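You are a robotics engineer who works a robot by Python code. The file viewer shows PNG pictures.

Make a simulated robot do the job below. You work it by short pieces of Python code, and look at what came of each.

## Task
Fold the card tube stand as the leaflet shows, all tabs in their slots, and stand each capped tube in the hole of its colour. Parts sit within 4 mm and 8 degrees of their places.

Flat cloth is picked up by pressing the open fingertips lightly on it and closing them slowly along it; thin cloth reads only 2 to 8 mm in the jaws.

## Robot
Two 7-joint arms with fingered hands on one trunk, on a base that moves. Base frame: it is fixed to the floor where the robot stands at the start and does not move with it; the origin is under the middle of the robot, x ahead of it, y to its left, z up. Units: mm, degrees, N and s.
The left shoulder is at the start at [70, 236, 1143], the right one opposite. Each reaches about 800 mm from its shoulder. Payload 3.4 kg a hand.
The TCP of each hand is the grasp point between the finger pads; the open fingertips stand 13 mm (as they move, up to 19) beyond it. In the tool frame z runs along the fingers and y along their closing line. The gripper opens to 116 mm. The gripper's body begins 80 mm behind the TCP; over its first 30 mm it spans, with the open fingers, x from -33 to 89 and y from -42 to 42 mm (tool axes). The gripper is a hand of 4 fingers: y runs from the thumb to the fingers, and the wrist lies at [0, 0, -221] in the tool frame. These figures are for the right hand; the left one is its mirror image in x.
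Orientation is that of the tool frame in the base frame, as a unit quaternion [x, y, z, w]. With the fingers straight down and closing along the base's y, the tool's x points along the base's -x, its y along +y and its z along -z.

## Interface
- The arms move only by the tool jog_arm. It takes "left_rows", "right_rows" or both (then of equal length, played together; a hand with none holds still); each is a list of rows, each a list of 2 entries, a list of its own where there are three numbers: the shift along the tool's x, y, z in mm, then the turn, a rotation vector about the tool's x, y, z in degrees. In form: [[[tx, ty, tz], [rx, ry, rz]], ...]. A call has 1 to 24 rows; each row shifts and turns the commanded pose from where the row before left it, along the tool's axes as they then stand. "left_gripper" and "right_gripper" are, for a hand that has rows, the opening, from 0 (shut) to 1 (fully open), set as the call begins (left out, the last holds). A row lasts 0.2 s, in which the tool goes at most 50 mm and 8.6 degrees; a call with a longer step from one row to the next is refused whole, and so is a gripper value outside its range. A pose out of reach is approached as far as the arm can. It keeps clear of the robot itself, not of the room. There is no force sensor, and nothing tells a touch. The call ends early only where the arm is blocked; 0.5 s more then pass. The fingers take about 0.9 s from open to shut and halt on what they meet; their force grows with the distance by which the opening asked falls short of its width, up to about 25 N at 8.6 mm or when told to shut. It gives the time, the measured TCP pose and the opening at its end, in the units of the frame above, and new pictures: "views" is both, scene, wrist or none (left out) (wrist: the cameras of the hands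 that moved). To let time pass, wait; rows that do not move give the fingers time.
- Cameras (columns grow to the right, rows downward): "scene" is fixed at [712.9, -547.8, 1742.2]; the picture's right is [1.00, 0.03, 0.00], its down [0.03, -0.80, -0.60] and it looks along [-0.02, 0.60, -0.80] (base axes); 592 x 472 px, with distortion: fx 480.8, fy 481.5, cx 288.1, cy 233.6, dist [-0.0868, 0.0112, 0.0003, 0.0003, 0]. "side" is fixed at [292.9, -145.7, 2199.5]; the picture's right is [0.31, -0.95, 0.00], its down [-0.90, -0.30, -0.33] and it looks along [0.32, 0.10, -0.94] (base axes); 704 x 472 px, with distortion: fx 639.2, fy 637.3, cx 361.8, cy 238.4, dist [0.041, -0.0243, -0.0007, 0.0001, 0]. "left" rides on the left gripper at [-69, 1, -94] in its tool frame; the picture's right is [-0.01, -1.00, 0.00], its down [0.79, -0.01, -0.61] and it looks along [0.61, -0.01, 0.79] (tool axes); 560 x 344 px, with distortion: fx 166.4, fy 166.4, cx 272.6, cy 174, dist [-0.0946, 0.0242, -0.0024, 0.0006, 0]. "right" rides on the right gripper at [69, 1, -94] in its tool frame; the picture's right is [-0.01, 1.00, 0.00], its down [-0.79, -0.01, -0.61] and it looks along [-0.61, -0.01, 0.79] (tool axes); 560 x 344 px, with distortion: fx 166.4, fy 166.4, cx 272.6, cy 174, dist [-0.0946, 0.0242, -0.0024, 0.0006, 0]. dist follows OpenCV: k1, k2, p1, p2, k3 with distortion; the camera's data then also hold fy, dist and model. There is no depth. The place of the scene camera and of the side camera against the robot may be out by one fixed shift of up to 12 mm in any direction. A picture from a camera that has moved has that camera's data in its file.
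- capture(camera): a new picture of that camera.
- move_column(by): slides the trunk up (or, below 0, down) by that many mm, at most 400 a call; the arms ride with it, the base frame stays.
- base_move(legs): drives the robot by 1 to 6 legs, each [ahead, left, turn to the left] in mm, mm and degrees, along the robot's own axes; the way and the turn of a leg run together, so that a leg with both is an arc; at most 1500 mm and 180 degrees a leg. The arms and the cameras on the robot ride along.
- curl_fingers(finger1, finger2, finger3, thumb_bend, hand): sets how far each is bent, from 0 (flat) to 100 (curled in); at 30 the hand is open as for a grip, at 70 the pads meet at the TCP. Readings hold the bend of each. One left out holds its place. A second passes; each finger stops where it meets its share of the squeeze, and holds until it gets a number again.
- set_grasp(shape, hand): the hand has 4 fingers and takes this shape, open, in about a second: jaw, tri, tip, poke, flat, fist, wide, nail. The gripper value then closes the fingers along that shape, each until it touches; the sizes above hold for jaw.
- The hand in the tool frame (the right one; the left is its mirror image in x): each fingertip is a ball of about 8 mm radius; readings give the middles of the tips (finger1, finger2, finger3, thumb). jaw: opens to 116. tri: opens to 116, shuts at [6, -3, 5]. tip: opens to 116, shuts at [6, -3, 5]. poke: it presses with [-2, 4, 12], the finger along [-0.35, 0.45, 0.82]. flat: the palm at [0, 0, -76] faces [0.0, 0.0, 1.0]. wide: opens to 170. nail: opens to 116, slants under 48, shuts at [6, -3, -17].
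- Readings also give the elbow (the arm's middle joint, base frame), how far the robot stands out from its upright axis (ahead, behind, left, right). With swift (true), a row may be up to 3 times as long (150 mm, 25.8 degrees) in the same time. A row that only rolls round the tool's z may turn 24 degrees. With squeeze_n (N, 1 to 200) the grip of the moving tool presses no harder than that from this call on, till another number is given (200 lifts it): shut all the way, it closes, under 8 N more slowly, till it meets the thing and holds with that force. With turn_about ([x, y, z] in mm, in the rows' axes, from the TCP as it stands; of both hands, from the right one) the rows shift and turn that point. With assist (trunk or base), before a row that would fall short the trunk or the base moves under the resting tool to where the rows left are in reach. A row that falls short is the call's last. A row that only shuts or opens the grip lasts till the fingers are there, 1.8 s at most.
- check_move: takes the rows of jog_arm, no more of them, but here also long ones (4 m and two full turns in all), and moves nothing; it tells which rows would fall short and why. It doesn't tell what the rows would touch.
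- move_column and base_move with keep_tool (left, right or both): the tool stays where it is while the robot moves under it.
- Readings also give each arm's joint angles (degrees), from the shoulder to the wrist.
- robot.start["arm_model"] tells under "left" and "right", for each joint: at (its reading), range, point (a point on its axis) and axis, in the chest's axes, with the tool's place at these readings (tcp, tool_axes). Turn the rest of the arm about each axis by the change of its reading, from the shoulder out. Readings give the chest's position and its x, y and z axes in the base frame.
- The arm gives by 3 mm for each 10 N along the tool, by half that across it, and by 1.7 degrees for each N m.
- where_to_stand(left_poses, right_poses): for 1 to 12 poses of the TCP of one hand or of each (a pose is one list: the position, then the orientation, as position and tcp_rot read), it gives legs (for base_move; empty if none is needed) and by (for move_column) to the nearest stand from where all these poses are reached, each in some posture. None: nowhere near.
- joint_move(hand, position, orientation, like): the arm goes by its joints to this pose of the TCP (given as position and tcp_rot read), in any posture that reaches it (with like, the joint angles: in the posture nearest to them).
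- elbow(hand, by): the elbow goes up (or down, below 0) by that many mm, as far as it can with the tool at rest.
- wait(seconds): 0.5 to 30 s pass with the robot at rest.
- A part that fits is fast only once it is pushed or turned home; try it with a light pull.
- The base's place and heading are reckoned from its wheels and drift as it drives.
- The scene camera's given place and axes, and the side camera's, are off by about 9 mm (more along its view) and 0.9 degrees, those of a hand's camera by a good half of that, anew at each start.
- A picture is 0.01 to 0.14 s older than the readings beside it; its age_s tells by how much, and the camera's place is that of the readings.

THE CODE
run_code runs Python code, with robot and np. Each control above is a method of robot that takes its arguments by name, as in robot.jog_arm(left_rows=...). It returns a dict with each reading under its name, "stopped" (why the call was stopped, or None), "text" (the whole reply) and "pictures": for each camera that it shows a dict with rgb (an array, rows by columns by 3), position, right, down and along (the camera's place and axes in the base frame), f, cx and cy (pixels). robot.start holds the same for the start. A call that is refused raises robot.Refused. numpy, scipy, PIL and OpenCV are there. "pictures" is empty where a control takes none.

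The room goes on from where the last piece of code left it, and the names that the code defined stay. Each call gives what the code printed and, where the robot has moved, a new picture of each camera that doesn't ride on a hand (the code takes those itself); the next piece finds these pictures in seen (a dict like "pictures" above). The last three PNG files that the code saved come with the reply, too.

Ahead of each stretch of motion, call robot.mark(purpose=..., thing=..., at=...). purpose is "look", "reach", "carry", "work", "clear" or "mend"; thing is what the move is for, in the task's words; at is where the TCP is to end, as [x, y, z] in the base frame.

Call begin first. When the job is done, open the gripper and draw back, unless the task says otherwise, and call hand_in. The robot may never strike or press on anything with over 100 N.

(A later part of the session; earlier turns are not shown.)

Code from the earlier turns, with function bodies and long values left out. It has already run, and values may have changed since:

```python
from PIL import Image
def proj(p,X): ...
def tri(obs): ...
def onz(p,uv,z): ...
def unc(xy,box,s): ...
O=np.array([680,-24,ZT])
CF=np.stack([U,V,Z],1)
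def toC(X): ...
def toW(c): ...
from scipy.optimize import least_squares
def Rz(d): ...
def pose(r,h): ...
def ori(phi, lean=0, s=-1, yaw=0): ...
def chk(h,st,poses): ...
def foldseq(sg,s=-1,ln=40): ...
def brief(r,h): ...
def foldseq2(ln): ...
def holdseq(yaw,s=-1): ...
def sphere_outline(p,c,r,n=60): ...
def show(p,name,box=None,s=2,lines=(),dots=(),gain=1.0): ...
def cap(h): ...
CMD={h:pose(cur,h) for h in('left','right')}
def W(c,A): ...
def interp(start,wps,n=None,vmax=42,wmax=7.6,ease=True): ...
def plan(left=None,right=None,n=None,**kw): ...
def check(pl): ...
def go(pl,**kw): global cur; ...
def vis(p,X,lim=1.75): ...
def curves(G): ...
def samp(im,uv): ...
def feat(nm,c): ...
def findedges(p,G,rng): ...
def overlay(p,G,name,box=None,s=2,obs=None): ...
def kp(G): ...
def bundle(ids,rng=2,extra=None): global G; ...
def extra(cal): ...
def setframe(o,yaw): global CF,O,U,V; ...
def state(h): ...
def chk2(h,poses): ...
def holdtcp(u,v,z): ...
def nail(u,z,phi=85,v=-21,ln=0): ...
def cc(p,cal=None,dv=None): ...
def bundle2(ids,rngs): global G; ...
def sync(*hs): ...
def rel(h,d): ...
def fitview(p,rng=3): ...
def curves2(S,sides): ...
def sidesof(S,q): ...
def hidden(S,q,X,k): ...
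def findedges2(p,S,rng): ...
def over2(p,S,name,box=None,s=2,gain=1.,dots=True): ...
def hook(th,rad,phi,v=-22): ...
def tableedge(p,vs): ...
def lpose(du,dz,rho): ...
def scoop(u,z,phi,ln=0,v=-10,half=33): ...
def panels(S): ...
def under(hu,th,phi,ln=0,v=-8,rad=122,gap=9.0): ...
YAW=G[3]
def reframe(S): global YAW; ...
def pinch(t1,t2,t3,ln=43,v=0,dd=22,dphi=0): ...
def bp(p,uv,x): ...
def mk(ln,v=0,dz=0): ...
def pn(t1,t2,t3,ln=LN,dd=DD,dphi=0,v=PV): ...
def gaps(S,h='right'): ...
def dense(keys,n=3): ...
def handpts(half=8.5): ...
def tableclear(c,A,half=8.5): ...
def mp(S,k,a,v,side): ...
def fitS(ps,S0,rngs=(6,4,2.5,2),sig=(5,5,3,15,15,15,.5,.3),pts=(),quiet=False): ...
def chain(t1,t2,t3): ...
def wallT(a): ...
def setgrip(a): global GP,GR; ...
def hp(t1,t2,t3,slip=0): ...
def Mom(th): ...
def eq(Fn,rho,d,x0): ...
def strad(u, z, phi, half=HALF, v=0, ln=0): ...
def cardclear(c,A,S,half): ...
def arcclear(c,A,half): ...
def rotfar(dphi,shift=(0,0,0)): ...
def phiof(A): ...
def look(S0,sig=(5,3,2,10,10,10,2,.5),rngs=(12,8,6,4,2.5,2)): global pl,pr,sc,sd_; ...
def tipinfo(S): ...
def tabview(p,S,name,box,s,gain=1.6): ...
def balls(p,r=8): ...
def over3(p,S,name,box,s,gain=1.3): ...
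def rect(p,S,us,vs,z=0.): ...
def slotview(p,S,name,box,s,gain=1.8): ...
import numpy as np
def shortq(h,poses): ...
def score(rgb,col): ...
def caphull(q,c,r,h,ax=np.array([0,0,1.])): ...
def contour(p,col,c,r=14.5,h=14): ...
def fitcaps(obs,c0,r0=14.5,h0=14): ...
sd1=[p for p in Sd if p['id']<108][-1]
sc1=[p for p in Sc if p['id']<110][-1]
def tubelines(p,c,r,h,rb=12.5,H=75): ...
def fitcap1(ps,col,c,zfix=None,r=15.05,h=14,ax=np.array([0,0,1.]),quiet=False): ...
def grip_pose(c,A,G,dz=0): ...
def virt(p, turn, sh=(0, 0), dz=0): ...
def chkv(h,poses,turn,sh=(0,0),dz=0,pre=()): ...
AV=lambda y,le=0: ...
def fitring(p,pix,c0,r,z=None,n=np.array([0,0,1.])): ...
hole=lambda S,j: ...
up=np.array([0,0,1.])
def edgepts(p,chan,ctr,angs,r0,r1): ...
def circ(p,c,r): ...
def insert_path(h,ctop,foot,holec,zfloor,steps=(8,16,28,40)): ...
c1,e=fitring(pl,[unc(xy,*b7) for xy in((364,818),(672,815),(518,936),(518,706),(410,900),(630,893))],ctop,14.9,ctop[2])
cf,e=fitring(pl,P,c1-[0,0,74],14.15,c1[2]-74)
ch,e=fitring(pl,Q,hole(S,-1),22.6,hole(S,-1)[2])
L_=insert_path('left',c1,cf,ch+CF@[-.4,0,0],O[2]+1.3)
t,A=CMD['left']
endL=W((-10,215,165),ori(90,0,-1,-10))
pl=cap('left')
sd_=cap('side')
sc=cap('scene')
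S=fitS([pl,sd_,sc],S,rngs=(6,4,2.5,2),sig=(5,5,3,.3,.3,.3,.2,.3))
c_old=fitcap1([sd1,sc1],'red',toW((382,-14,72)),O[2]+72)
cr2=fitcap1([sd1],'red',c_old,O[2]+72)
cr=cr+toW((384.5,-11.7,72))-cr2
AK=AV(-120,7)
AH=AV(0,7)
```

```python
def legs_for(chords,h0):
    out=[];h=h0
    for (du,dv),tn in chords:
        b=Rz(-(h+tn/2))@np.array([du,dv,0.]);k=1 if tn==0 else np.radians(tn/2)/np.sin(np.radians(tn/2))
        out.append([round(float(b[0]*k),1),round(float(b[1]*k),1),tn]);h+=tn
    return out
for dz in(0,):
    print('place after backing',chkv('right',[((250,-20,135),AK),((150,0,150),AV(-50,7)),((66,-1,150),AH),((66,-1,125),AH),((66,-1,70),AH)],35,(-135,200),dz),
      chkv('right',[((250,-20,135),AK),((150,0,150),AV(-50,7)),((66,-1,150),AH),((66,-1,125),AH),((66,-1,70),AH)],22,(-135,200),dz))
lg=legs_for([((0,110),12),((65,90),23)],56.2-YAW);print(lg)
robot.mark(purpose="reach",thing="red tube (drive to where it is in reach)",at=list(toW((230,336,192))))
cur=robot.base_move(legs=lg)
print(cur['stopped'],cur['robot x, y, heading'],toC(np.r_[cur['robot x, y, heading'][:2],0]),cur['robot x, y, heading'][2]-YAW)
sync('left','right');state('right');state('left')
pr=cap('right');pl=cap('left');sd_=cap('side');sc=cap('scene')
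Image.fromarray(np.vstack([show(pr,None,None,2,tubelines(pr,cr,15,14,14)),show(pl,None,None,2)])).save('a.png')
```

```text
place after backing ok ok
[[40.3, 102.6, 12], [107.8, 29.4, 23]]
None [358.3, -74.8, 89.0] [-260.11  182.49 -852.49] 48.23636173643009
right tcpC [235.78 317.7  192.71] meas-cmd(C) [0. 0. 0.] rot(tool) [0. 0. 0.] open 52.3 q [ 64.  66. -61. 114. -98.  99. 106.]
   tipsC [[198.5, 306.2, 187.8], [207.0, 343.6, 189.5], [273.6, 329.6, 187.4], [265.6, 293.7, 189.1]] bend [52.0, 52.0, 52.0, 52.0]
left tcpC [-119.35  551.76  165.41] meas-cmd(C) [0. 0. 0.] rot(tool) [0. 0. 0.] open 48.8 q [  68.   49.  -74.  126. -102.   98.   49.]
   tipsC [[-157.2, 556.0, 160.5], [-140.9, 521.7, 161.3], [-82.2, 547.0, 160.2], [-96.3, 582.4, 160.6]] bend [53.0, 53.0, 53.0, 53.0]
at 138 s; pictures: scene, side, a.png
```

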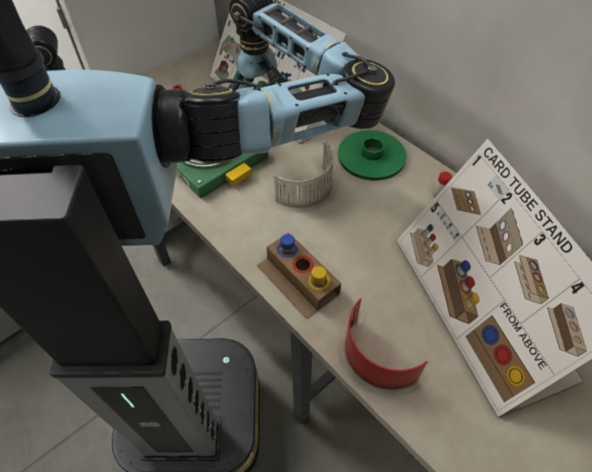

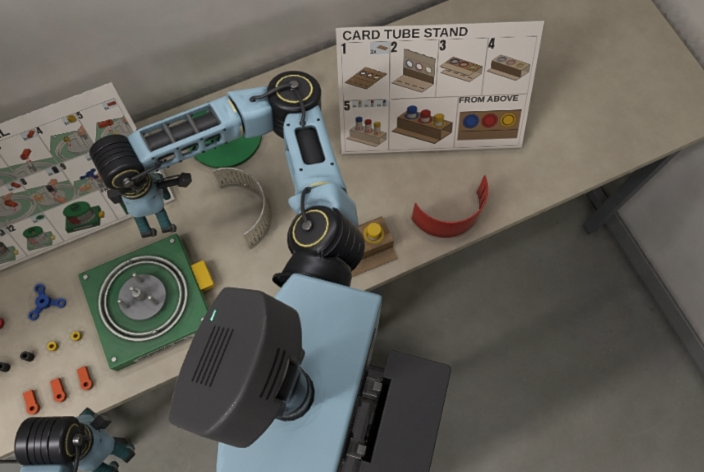

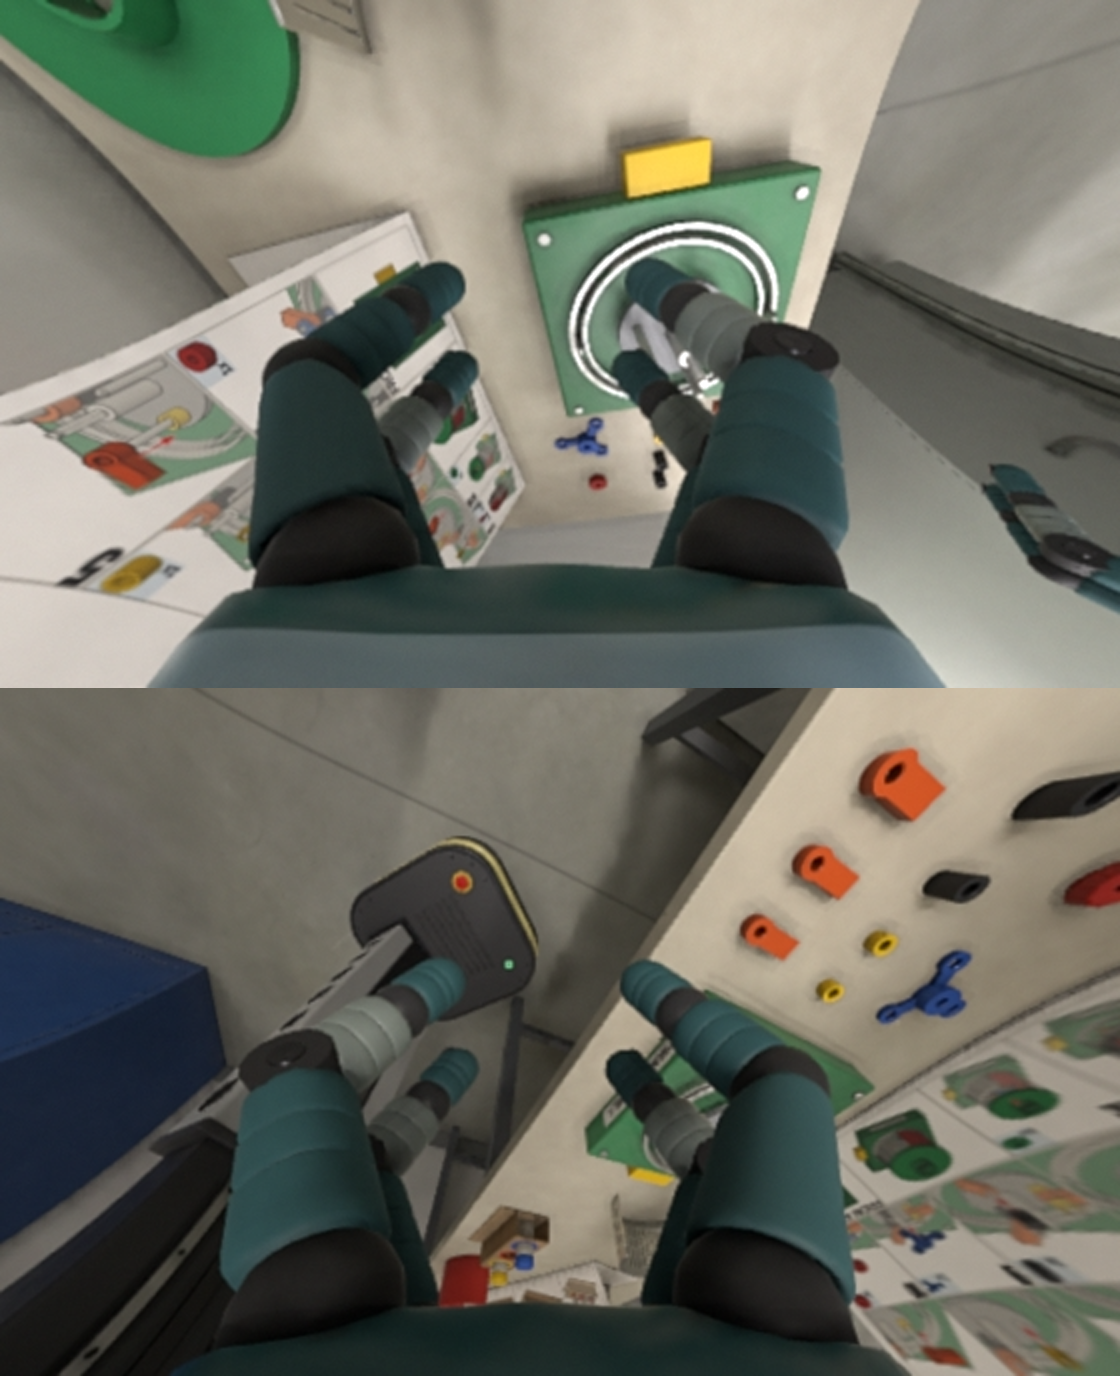

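```python
show(sc1,'a.png',(140,100,320,220),6,gain=1.2);show(sd1,'b.png',(70,170,250,380),5,gain=1.2)
for xy in((0,898),(207,968),(100,930)): print('cabinet foot',toC(onz(cc(pl),(np.array(xy)-[0,688])/2,0)))
print('leaflet corner by right cam',toC(onz(cc(pr),np.array([410,213.])/2,O[2]-1.5)))
print('left leg foot',toC(onz(cc(pl),(np.array([645,740.])-[0,688])/2,0)),'mid leg',toC(onz(cc(pl),(np.array([515,998.])-[0,688])/2,0)))
```

```text
cabinet foot [-1715.78  -387.9   -852.49]
cabinet foot [-1156.2   -404.09  -852.49]
cabinet foot [-1496.72  -391.04  -852.49]
leaflet corner by right cam [347.13 299.78  -1.5 ]
left leg foot [  41.43  824.04 -852.49] mid leg [  13.9   -43.69 -852.49]
at 138 s; pictures: a.png, b.png
```

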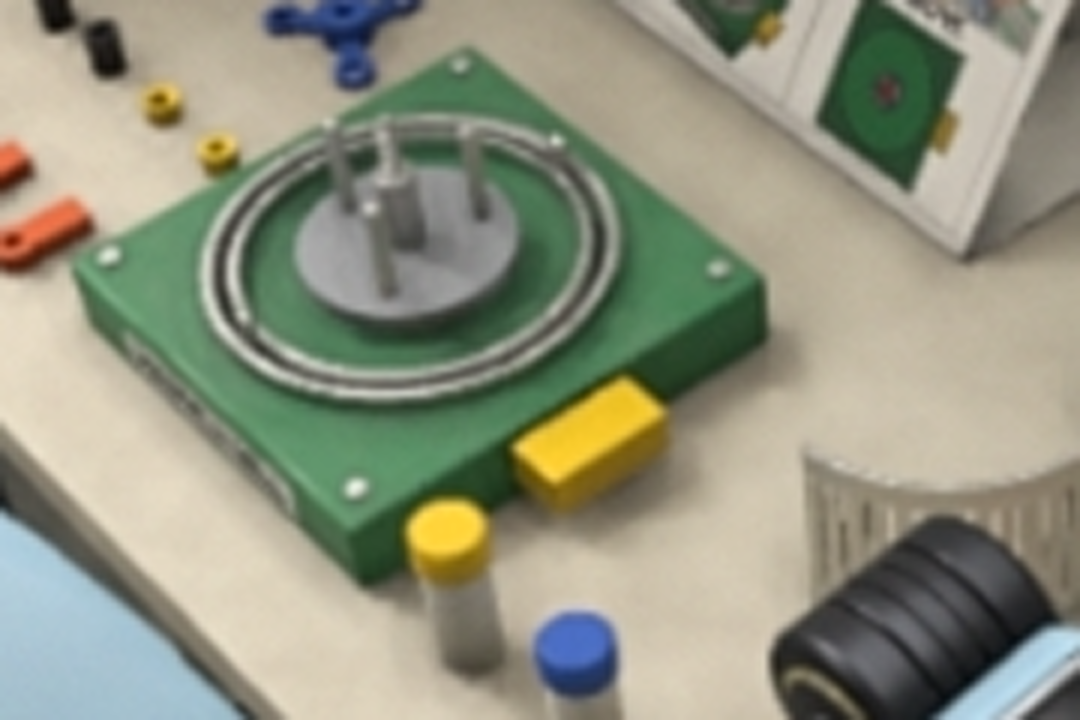

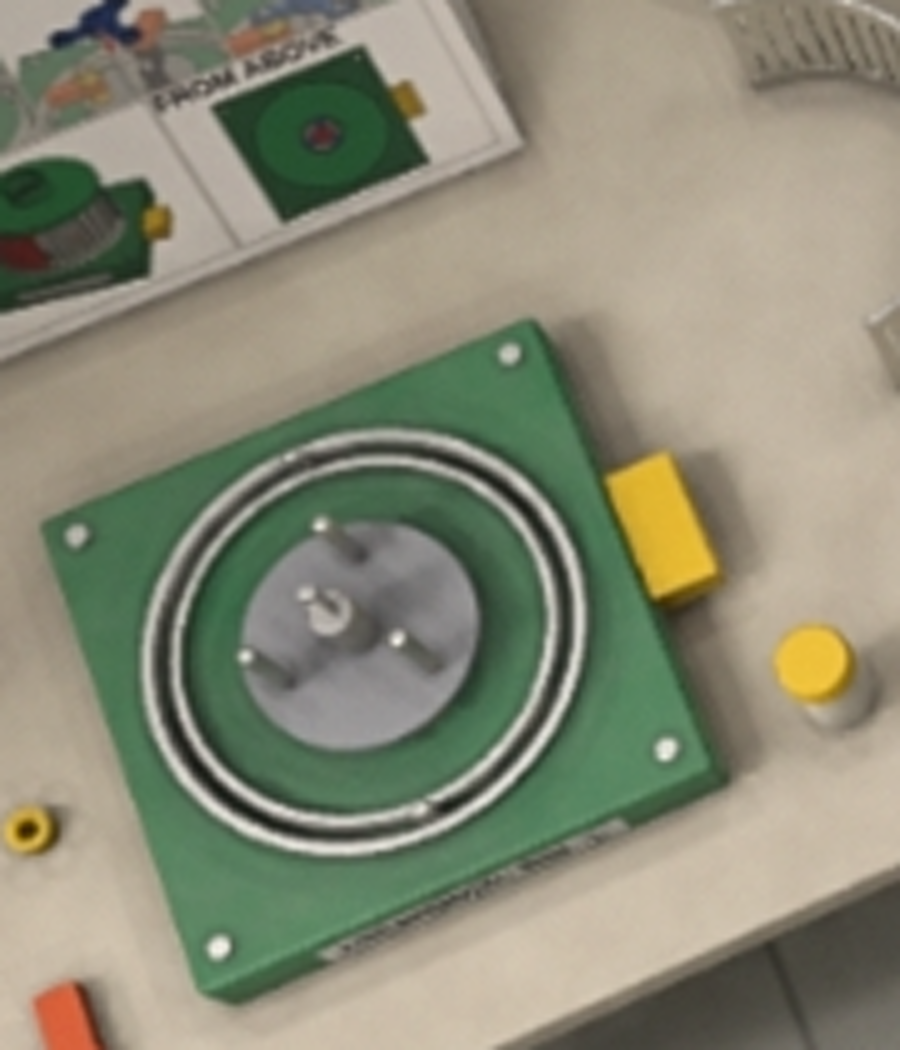

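```python
ba=((140,100),6);bb=((70,170),5)
F=[((356,488),(666,749),(802,193)),((718,268),(510,354),(544,240)),((461,65),(76,536),(579,411))]
Xo=[];Xn=[]
for a,b,c in F:
    X,e=tri([(cc(sc1),unc(a,*ba)),(cc(sd1),unc(b,*bb))]);Y=onz(cc(pr),(np.array(c)+.5)/2-.5,X[2]);Xo.append(X);Xn.append(Y);print(toC(X).round(1),np.round(e,1),toC(Y).round(1))
print('post top',toC(tri([(cc(sc1),unc((383,120),*ba)),(cc(sd1),unc((305,594),*bb))])[0]))
B2=np.r_[cur['robot x, y, heading'][:2],0]
def dr(x,X): return B2+Rz(x[2])@(X-B2)+[x[0],x[1],0]
s=least_squares(lambda x:np.r_[np.ravel([(dr(x,a)-b)[:2] for a,b in zip(Xo,Xn)])/1.5,x[:2]/6,x[2]/2],np.zeros(3));DR=s.x;print('drift',DR,s.fun.round(1))
cr2=dr(DR,cr);print('red now',toC(cr2),'hole',toC(dr(DR,hole(S,0))),'leaflet corner',toC(dr(DR,toW((424,-134,265)))))
AK=AV(-120+DR[2],7)
hv=toC(cr2)+[-22,14,58]
wR=[((320,170,172),AV(-60,3)),((400,30,150),AV(-105,6)),(hv,AK)]
print(shortq('right',wR+[(toC(cr2)+[0,0,-3],AK),(toC(cr2)+[25,-8,-3],AK)]))
```

```text
[ 44.7 347.2  36.4] [0.2 0.2] [ 45.9 341.   36.4]
[235.1 347.1  37. ] [0.2 0.2] [239.4 336.   37. ]
[237.8 540.   30.7] [0.2 0.2] [245.  536.5  30.7]
post top [140.61 443.46 113.02]
drift [ 1.34 -0.01 -0.8 ] [ 0.6  1.5 -2.   1.2  1.3 -2.7  0.2 -0.  -0.4]
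red now [465.39 -67.74  72.  ] hole [64.77 -6.35 43.33] leaflet corner [ 420.52 -144.42  265.  ]
ok
at 138 s; pictures: scene, side
```

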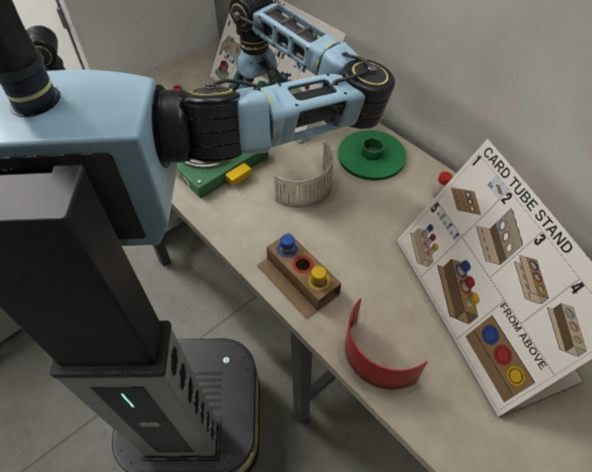

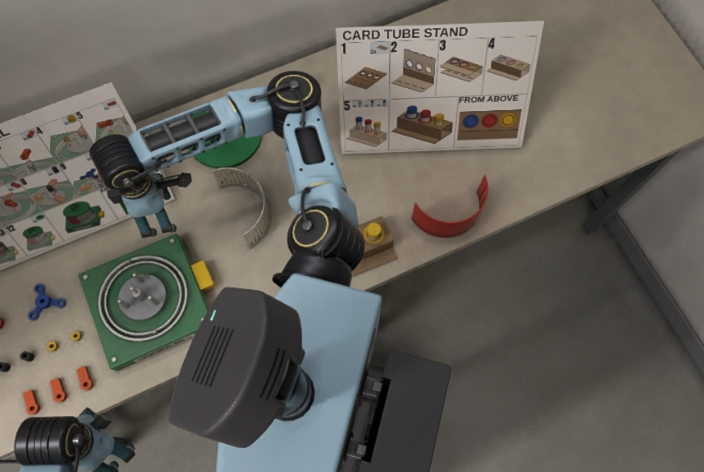

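```python
robot.mark(purpose="reach",thing="red tube",at=list(toW(hv)))
go(plan(right=[W(*p) for p in wR],vmax=40))
pr=cap('right');sd_=cap('side');sc=cap('scene')
show(pr,'a.png',None,2,tubelines(pr,cr2,15,14,14),gain=1.2)
print('elbow',toC(cur['right_elbow']))
cr3=fitcap1([pr],'red',cr2)
```

```text
right tcpC [442.48 -54.83 127.91] meas-cmd(C) [-0.91 -1.09 -2.09] rot(tool) [ 0.15 -0.12 -0.17] open 52.3 q [ 50. 105. -75.  81. -82.  64. 146.]
   tipsC [[444.0, -16.3, 120.5], [476.3, -35.8, 127.0], [442.2, -94.8, 125.3], [410.7, -75.8, 122.3]] bend [52.0, 52.0, 52.0, 52.0]
elbow [ 144.56 -125.97  455.71]
red [464.1 -73.9  70.2] rms 0.38 [48]
at 142 s; pictures: scene, side, a.png
```

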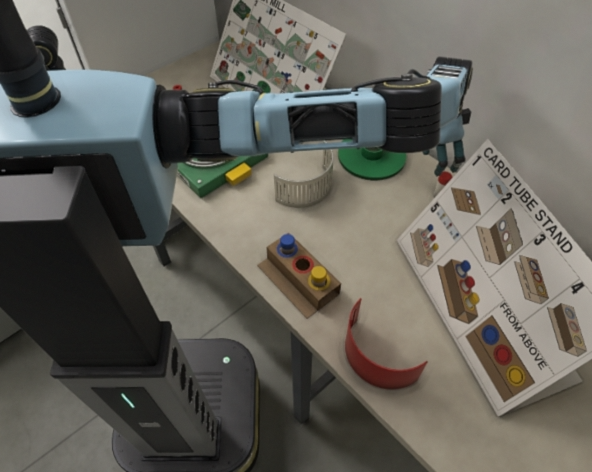

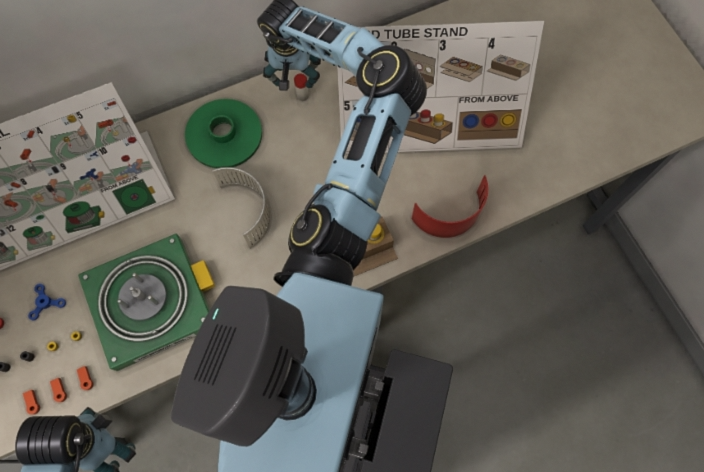

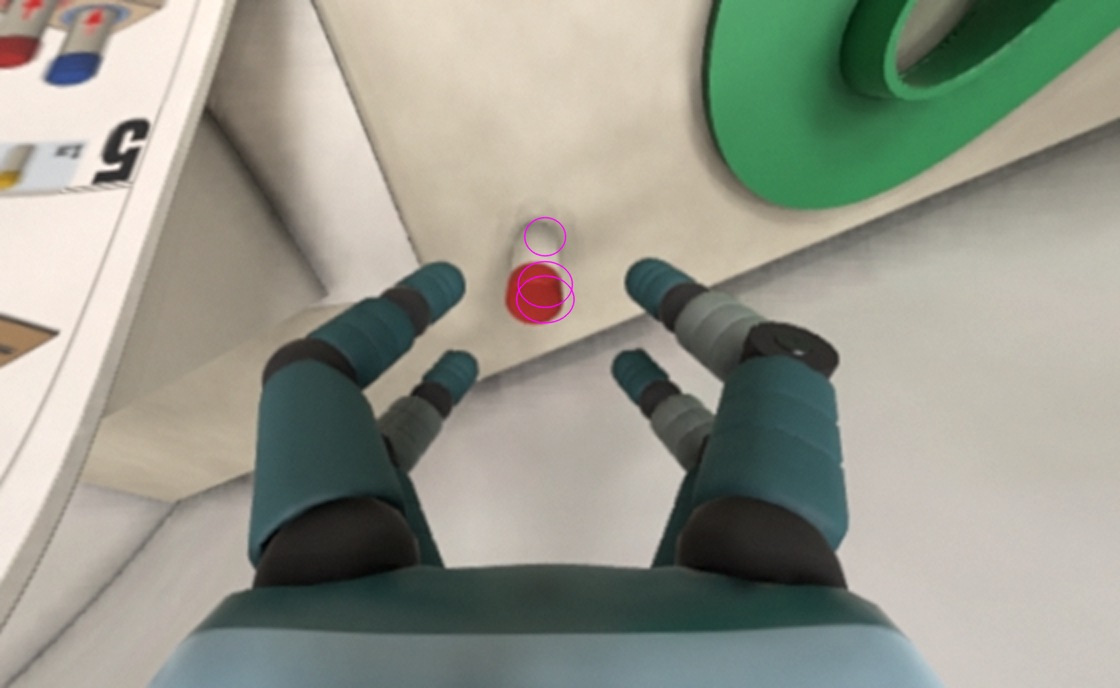

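```python
sync('right');Ak=CF@AK;GM=np.array([-2.2,-.3,5.])
tK=cr3+[0,0,.5-7]-Ak@GM
print(toC(tK),shortq('right',[(toC(tK)+[-3,2,26],AK),(toC(tK),AK)]))
robot.mark(purpose="reach",thing="red tube",at=list(tK))
go(plan(right=[(tK+CF@[-3,2,26],Ak),(tK,Ak)],vmax=16))
pr=cap('right');sd_=cap('side');sc=cap('scene')
show(pr,'a.png',(170,70,380,250),5,balls(pr),gain=1.3)
cr4=fitcap1([pr],'red',cr3)
t,A=pose(cur,'right');print('cap mid in tool',A.T@(cr4-[0,0,7]-t))
```

```text
[461.86 -72.24  68.38] ok
right tcpC [462.02 -69.83  68.91] meas-cmd(C) [0.16 2.41 0.53] rot(tool) [-0.18 -0.03  0.21] open 52.3 q [ 47.  97. -80.  68. -78.  56. 140.]
   tipsC [[463.8, -31.2, 61.7], [496.0, -51.0, 68.2], [461.5, -109.7, 66.0], [430.2, -90.6, 63.1]] bend [52.0, 52.0, 52.0, 52.0]
red [463.3 -73.9  70.9] rms 0.68 [48]
cap mid in tool [-2.56 -2.87  5.37]
at 144 s; pictures: scene, side, a.png
```

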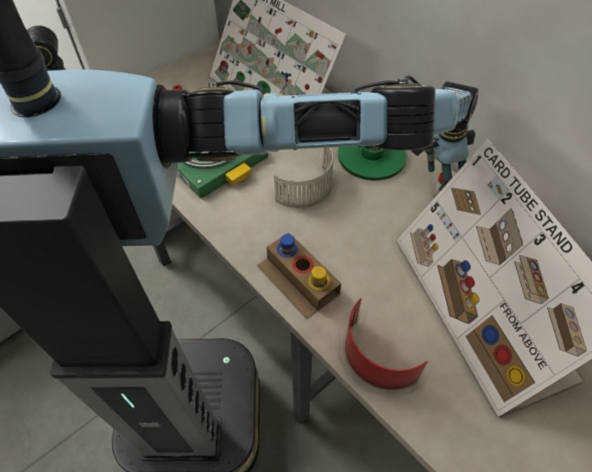

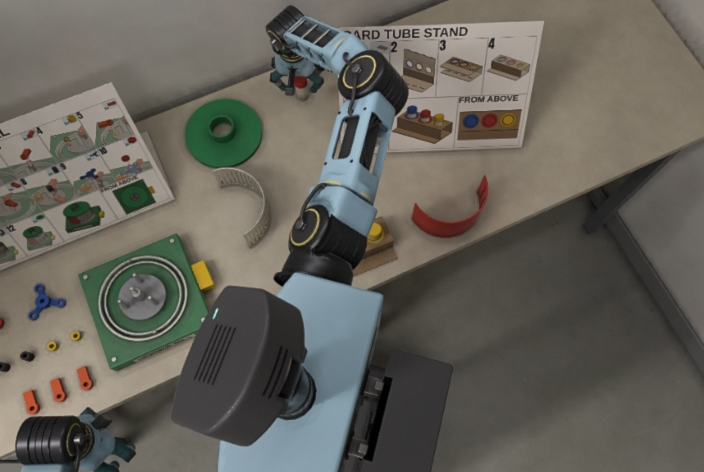

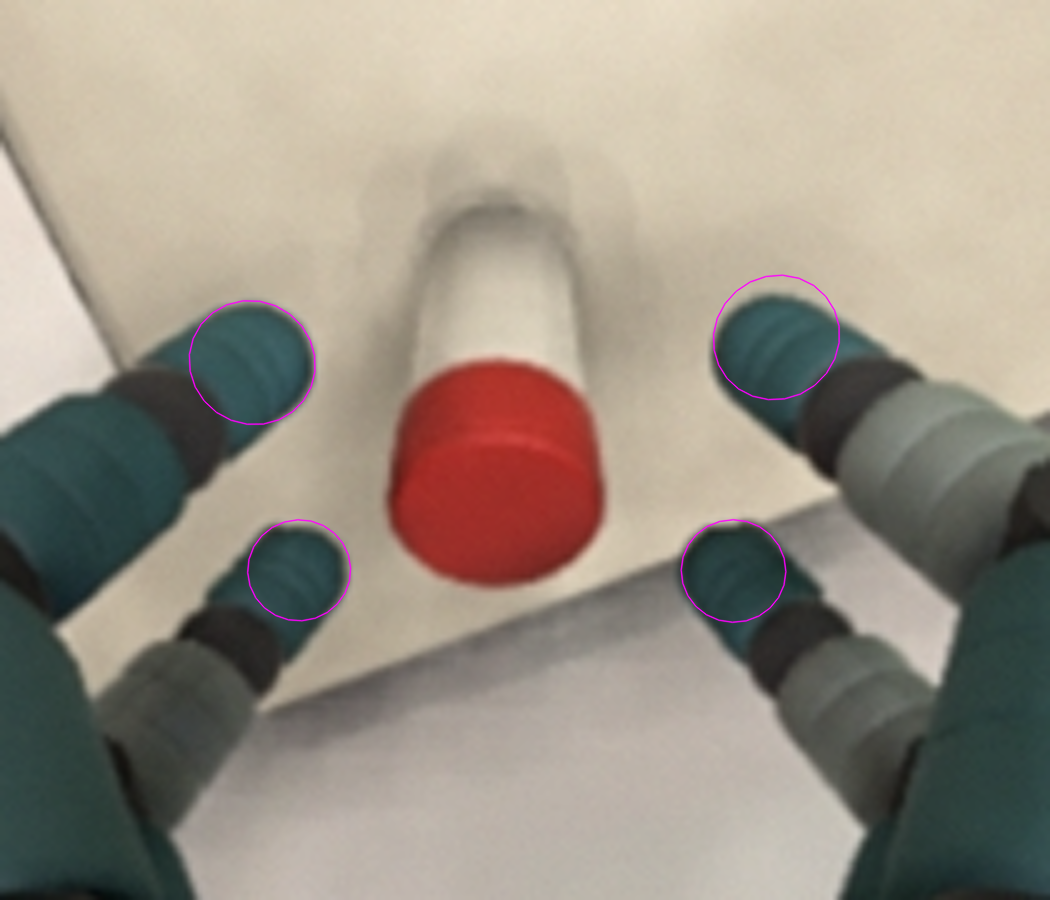

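```python
sync('right');t,A=CMD['right'];tK=(t+A@np.array([-.3,-2.4,0]),A)
robot.mark(purpose="reach",thing="red tube",at=list(tK[0]))
go({'right':[tK]*7},right_gripper=0.0,squeeze_n=7)
print(cur['right_fingertips'])
pr=cap('right');show(pr,'a.png',(200,60,350,210),7,gain=1.4);prg=pr
BX=B2.copy()
for sh,tn in(((-140,0),0),((-170,0),0),((-200,0),0),((-170,0),-10)):
    print(sh,tn,chkv('right',[((430+sh[0],-40,150),AK),((160,-10,165),AV(-55,7)),((64,-10,160),AH),((64,-10,120),AH),((64,-10,68),AH),((50,-20,68),AH)],tn,sh,0))
```

```text
right tcpC [462.04 -71.96  70.21] meas-cmd(C) [1.   0.08 1.27] rot(tool) [-0.11 -0.01  0.01] open 3.8 q [ 47.  97. -81.  68. -77.  56. 140.]
   tipsC [[452.0, -53.1, 62.8], [485.5, -71.0, 67.7], [472.1, -92.3, 67.8], [440.8, -71.3, 62.7]] bend [68.0, 67.0, 67.0, 69.0]
[[19.1, 10.9, 5.2], [-19.1, 12.9, 5.0], [-18.7, -12.3, 4.7], [19.3, -10.4, 5.1]]
(-140, 0) 0 ok
(-170, 0) 0 ok
(-200, 0) 0 ok
(-170, 0) -10 ok
at 146 s; pictures: scene, side, a.png
```

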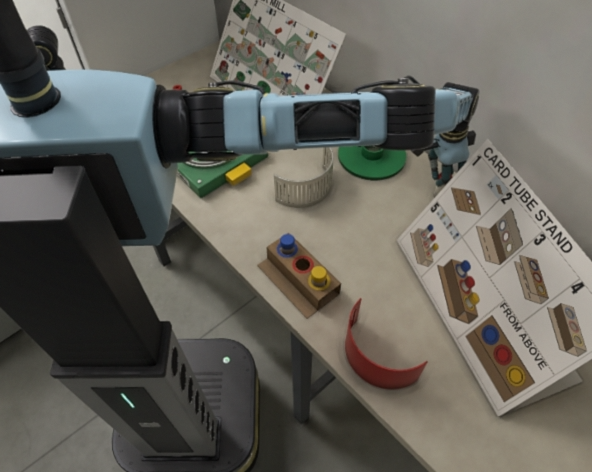

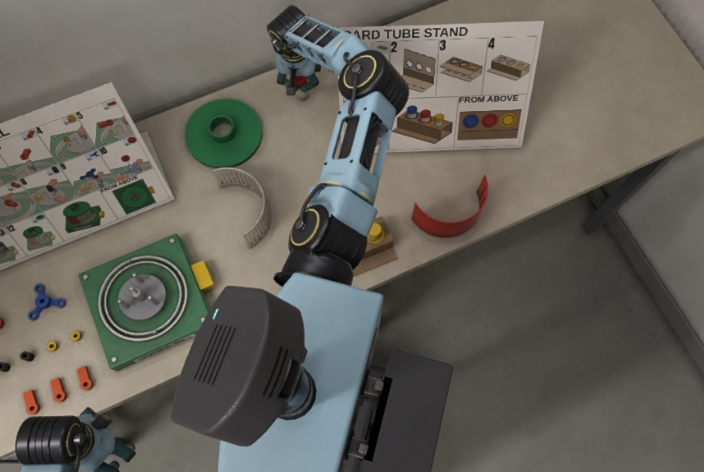

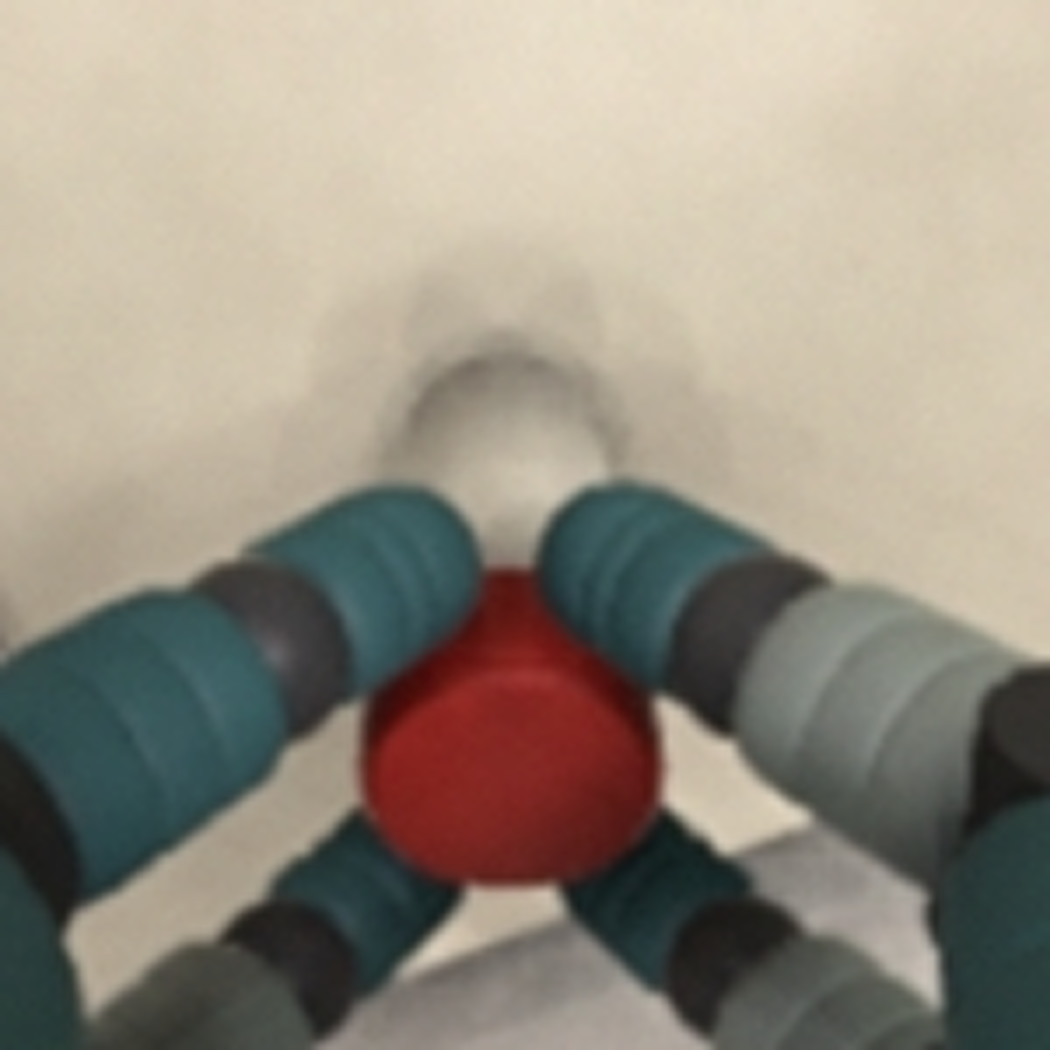

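```python
t,A=CMD['right']
robot.mark(purpose="carry",thing="red tube to the red hole",at=list(toW((64,-10,72))))
go({'right':[CMD['right']]*2+interp(CMD['right'],[(t+22*up,A),(toW((425,-35,150)),A)],vmax=28)})
print(cur['right_fingertips'])
pr=cap('right');show(pr,'a.png',(200,60,350,210),7,gain=1.4)
red_in=score(pr['rgb'],'red')[165:175,268:278].mean();print(red_in)
if red_in>.15:
    lg=legs_for([((-170,0),0)],cur['robot x, y, heading'][2]-YAW);print(lg)
    cur=robot.base_move(legs=lg)
    print(cur['stopped'],cur['robot x, y, heading'],toC(np.r_[cur['robot x, y, heading'][:2],0]))
    sync('left','right');state('right')
    pr=cap('right');pl=cap('left');sd_=cap('side');sc=cap('scene')
    Image.fromarray(np.vstack([show(pr,None,None,2),show(pl,None,None,2)])).save('b.png')
```

```text
right tcpC [426.24 -35.68 151.01] meas-cmd(C) [ 1.24 -0.68  1.01] rot(tool) [-0.11 -0.13 -0.  ] open 4.1 q [ 51. 109. -73.  89. -83.  66. 152.]
   tipsC [[415.4, -18.2, 144.7], [448.0, -37.5, 148.6], [437.4, -54.5, 149.4], [406.1, -32.5, 145.7]] bend [69.0, 68.0, 68.0, 71.0]
[[19.0, 9.4, 4.0], [-19.1, 9.6, 4.9], [-18.9, -10.4, 3.9], [19.4, -7.7, 2.9]]
0.3655035422475135
[[-113.2, 126.8, 0]]
None [226.8, -189.1, 89.1] [-434.34  181.78 -852.49]
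right tcpC [252.51 -39.34 149.21] meas-cmd(C) [0. 0. 0.] rot(tool) [0. 0. 0.] open 4.1 q [ 51. 109. -73.  89. -83.  67. 152.]
   tipsC [[241.7, -21.7, 142.9], [274.2, -41.3, 146.7], [263.5, -58.2, 147.6], [232.4, -36.1, 143.9]] bend [69.0, 69.0, 68.0, 71.0]
at 150 s; pictures: scene, side, a.png, b.png
```

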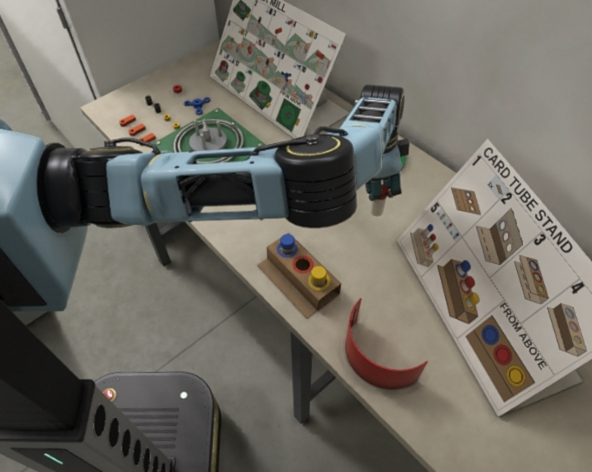

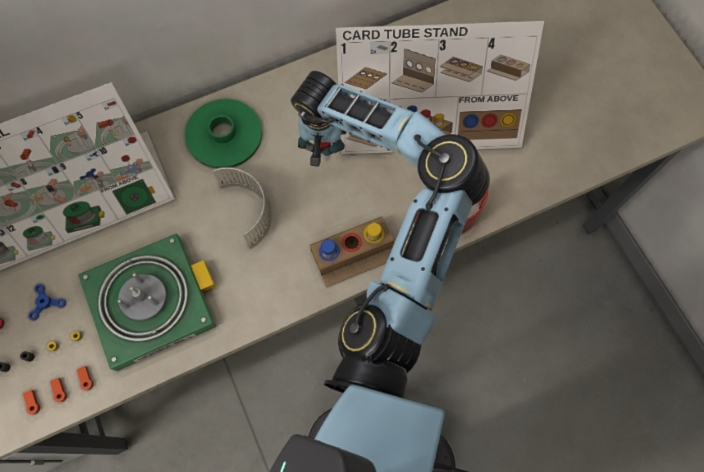

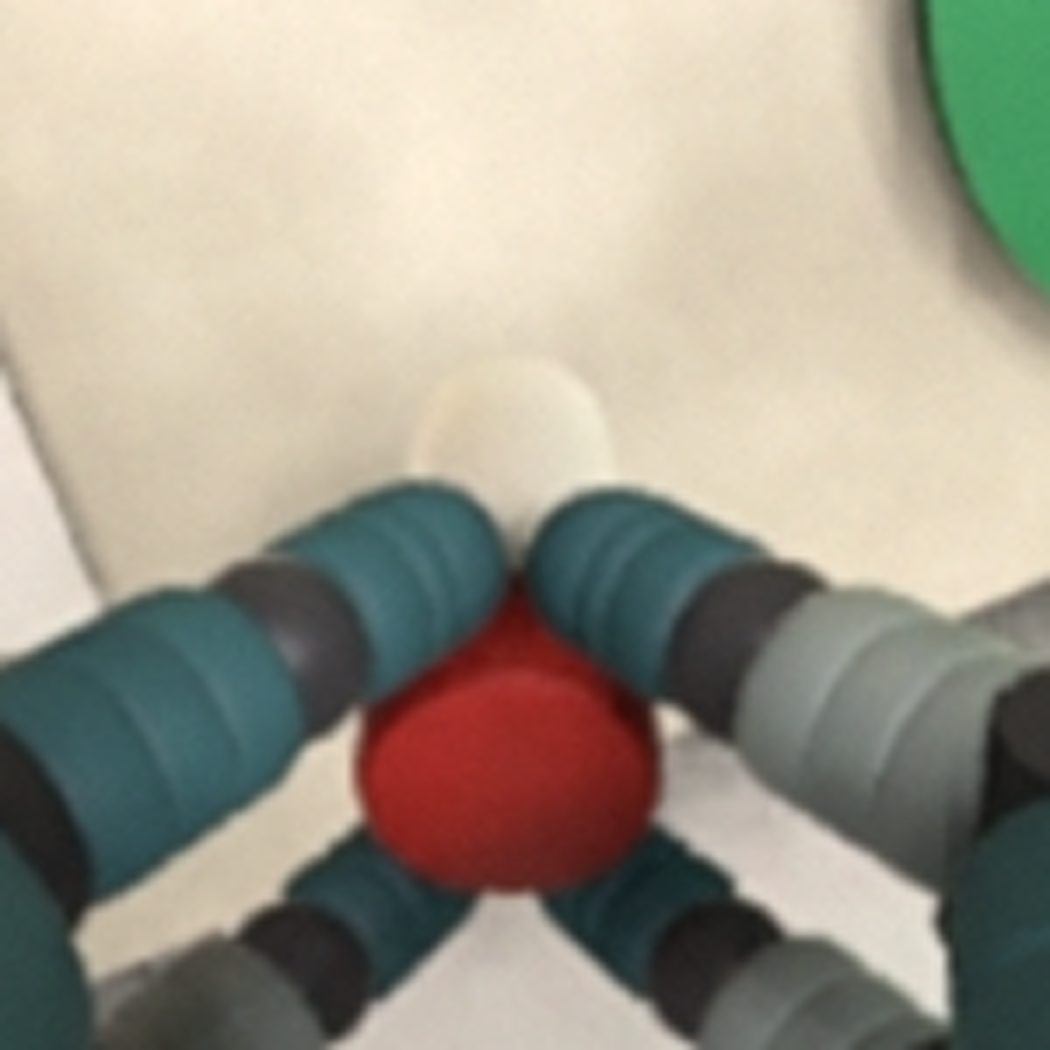

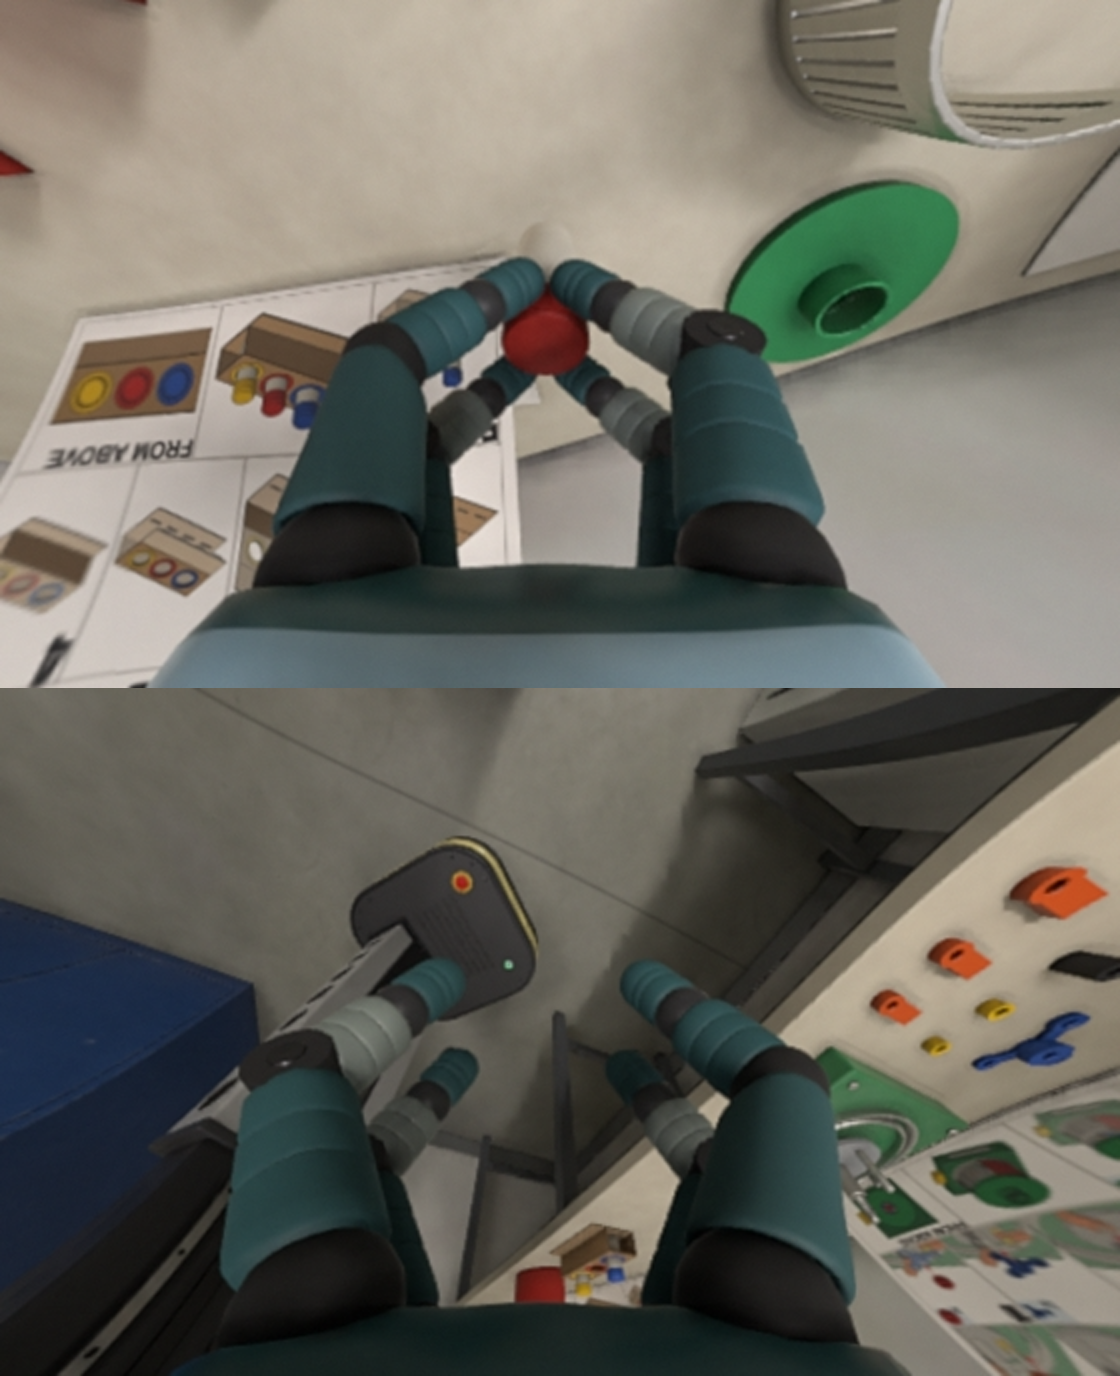

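```python
t,A=pose(cur,'right')
c1,e=fitring(pr,[(np.array(xy)+.5)/2-.5 for xy in((502,342),(589,341),(546,374),(546,312))],t+A@np.array([-2,0,-2.]),14.9,t[2]+1.5);print('cap top',toC(c1),e,A.T@(c1-t))
TR=A.T@(c1-t)
show(sc,'a.png',(355,165,415,225),14,tubelines(sc,c1,15,14,14)[:2]+[circ(sc,c1-[0,0,74],14)],gain=1.3)
Image.fromarray(np.hstack([show(pl,None,(265,255,335,310),10,gain=1.5),show(sd_,None,(290,110,350,165),10,balls(sd_),gain=1.4)])).save('b.png')
print(shortq('right',[((160,-10,150),AV(-55,7)),((110,-8,135),AV(-10,7)),((64,-8,126),AV(-3,7)),((64,-8,68),AV(-3,7))]))
```

```text
cap top [255.6  -41.52 150.79] [ 0.6  0.6  0.2 -0.   0.2] [-3.94 -0.26 -1.11]
ok
at 150 s; pictures: scene, side, a.png, b.png
```

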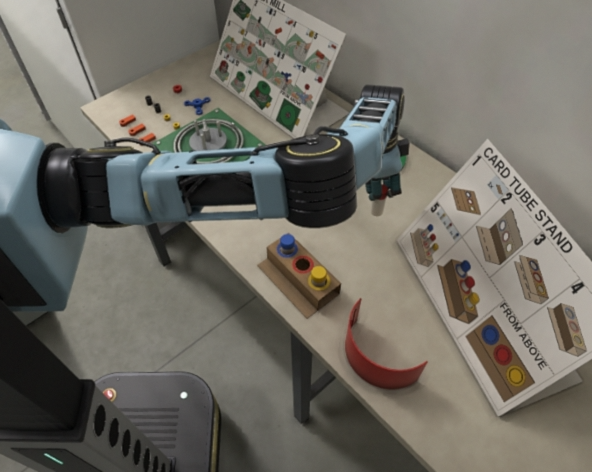

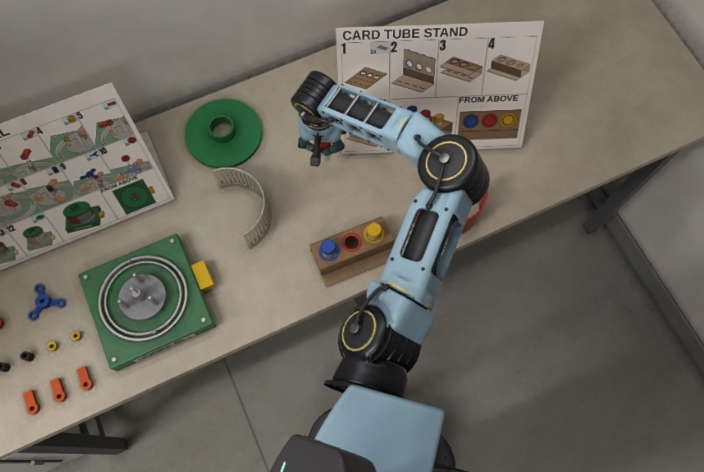

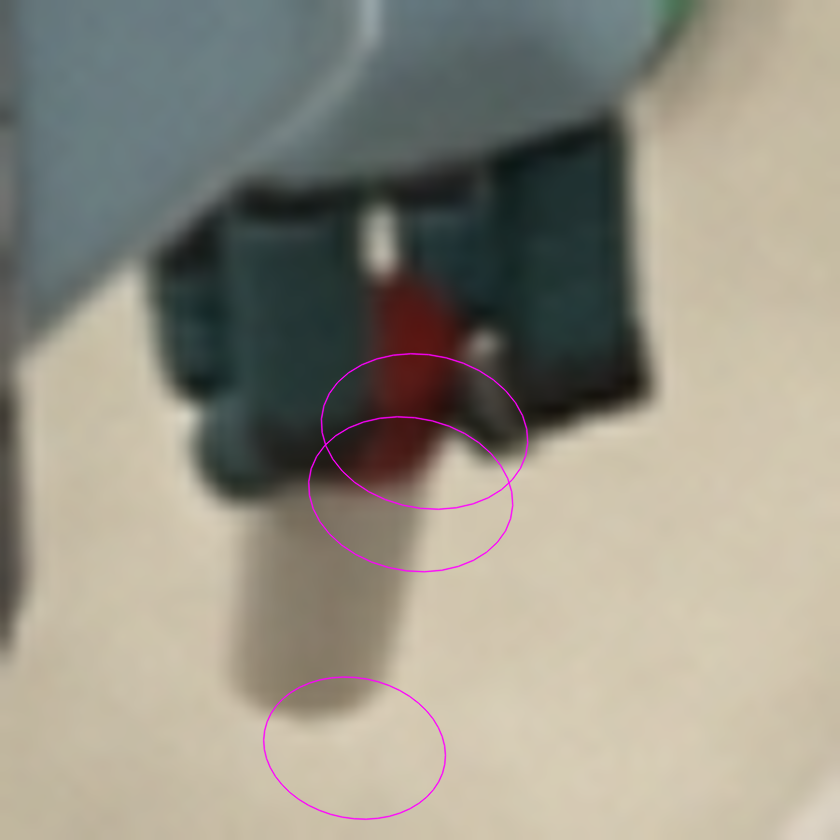

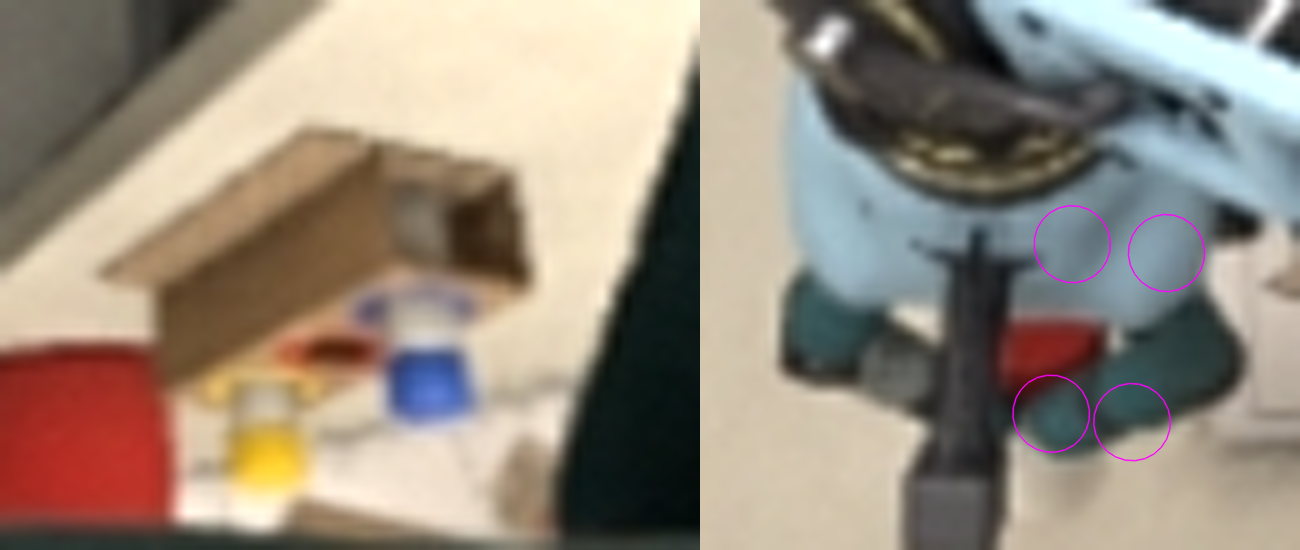

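```python
pf=proj(cc(sc),c1)[0];off=onz(cc(sc),pf+np.array([-50,-86])/14,c1[2])-c1;print('true - reckoned (C)',off@CF)
hr=hole(S,0)-off+CF@[1,4,0];print('hole in reckoned frame',toC(hr))
AH=AV(-3,7);Ah=CF@AH
ctop=np.r_[hr[:2],O[2]+55+74];tH=ctop-Ah@TR
wR=[W((185,-25,152),AV(-70,7)),(tH+CF@[55,0,18],CF@AV(-22,7)),(tH+CF@[12,0,6],Ah),(tH,Ah)]
print(toC(tH),shortq('right',[(toC(p[0]),CF.T@p[1]) for p in wR]+[(toC(tH)-[0,0,56],AH)]))
robot.mark(purpose="carry",thing="red tube to the red hole",at=list(tH-53*up))
go(plan(right=wR,vmax=24,wmax=8.2))
pr=cap('right');pl=cap('left');sd_=cap('side');sc=cap('scene')
show(pr,'a.png',(200,60,350,210),7,gain=1.4);show(pr,'b.png',None,2,gain=1.2)
```

```text
true - reckoned (C) [ 7.13 16.14  0.  ]
hole in reckoned frame [ 60.22 -13.06  43.33]
[ 59.77 -16.82 127.42] ok
right tcpC [ 57.81 -14.48 129.61] meas-cmd(C) [-1.96  2.34  2.19] rot(tool) [-0.2  -0.18  0.08] open 4.0 q [ 60. 138. -93. 129. -80.  54.  38.]
   tipsC [[47.7, -31.8, 122.9], [49.3, 5.6, 127.2], [69.2, 4.2, 128.1], [63.7, -33.3, 123.4]] bend [69.0, 69.0, 68.0, 71.0]
at 154 s; pictures: scene, side, a.png, b.png
```

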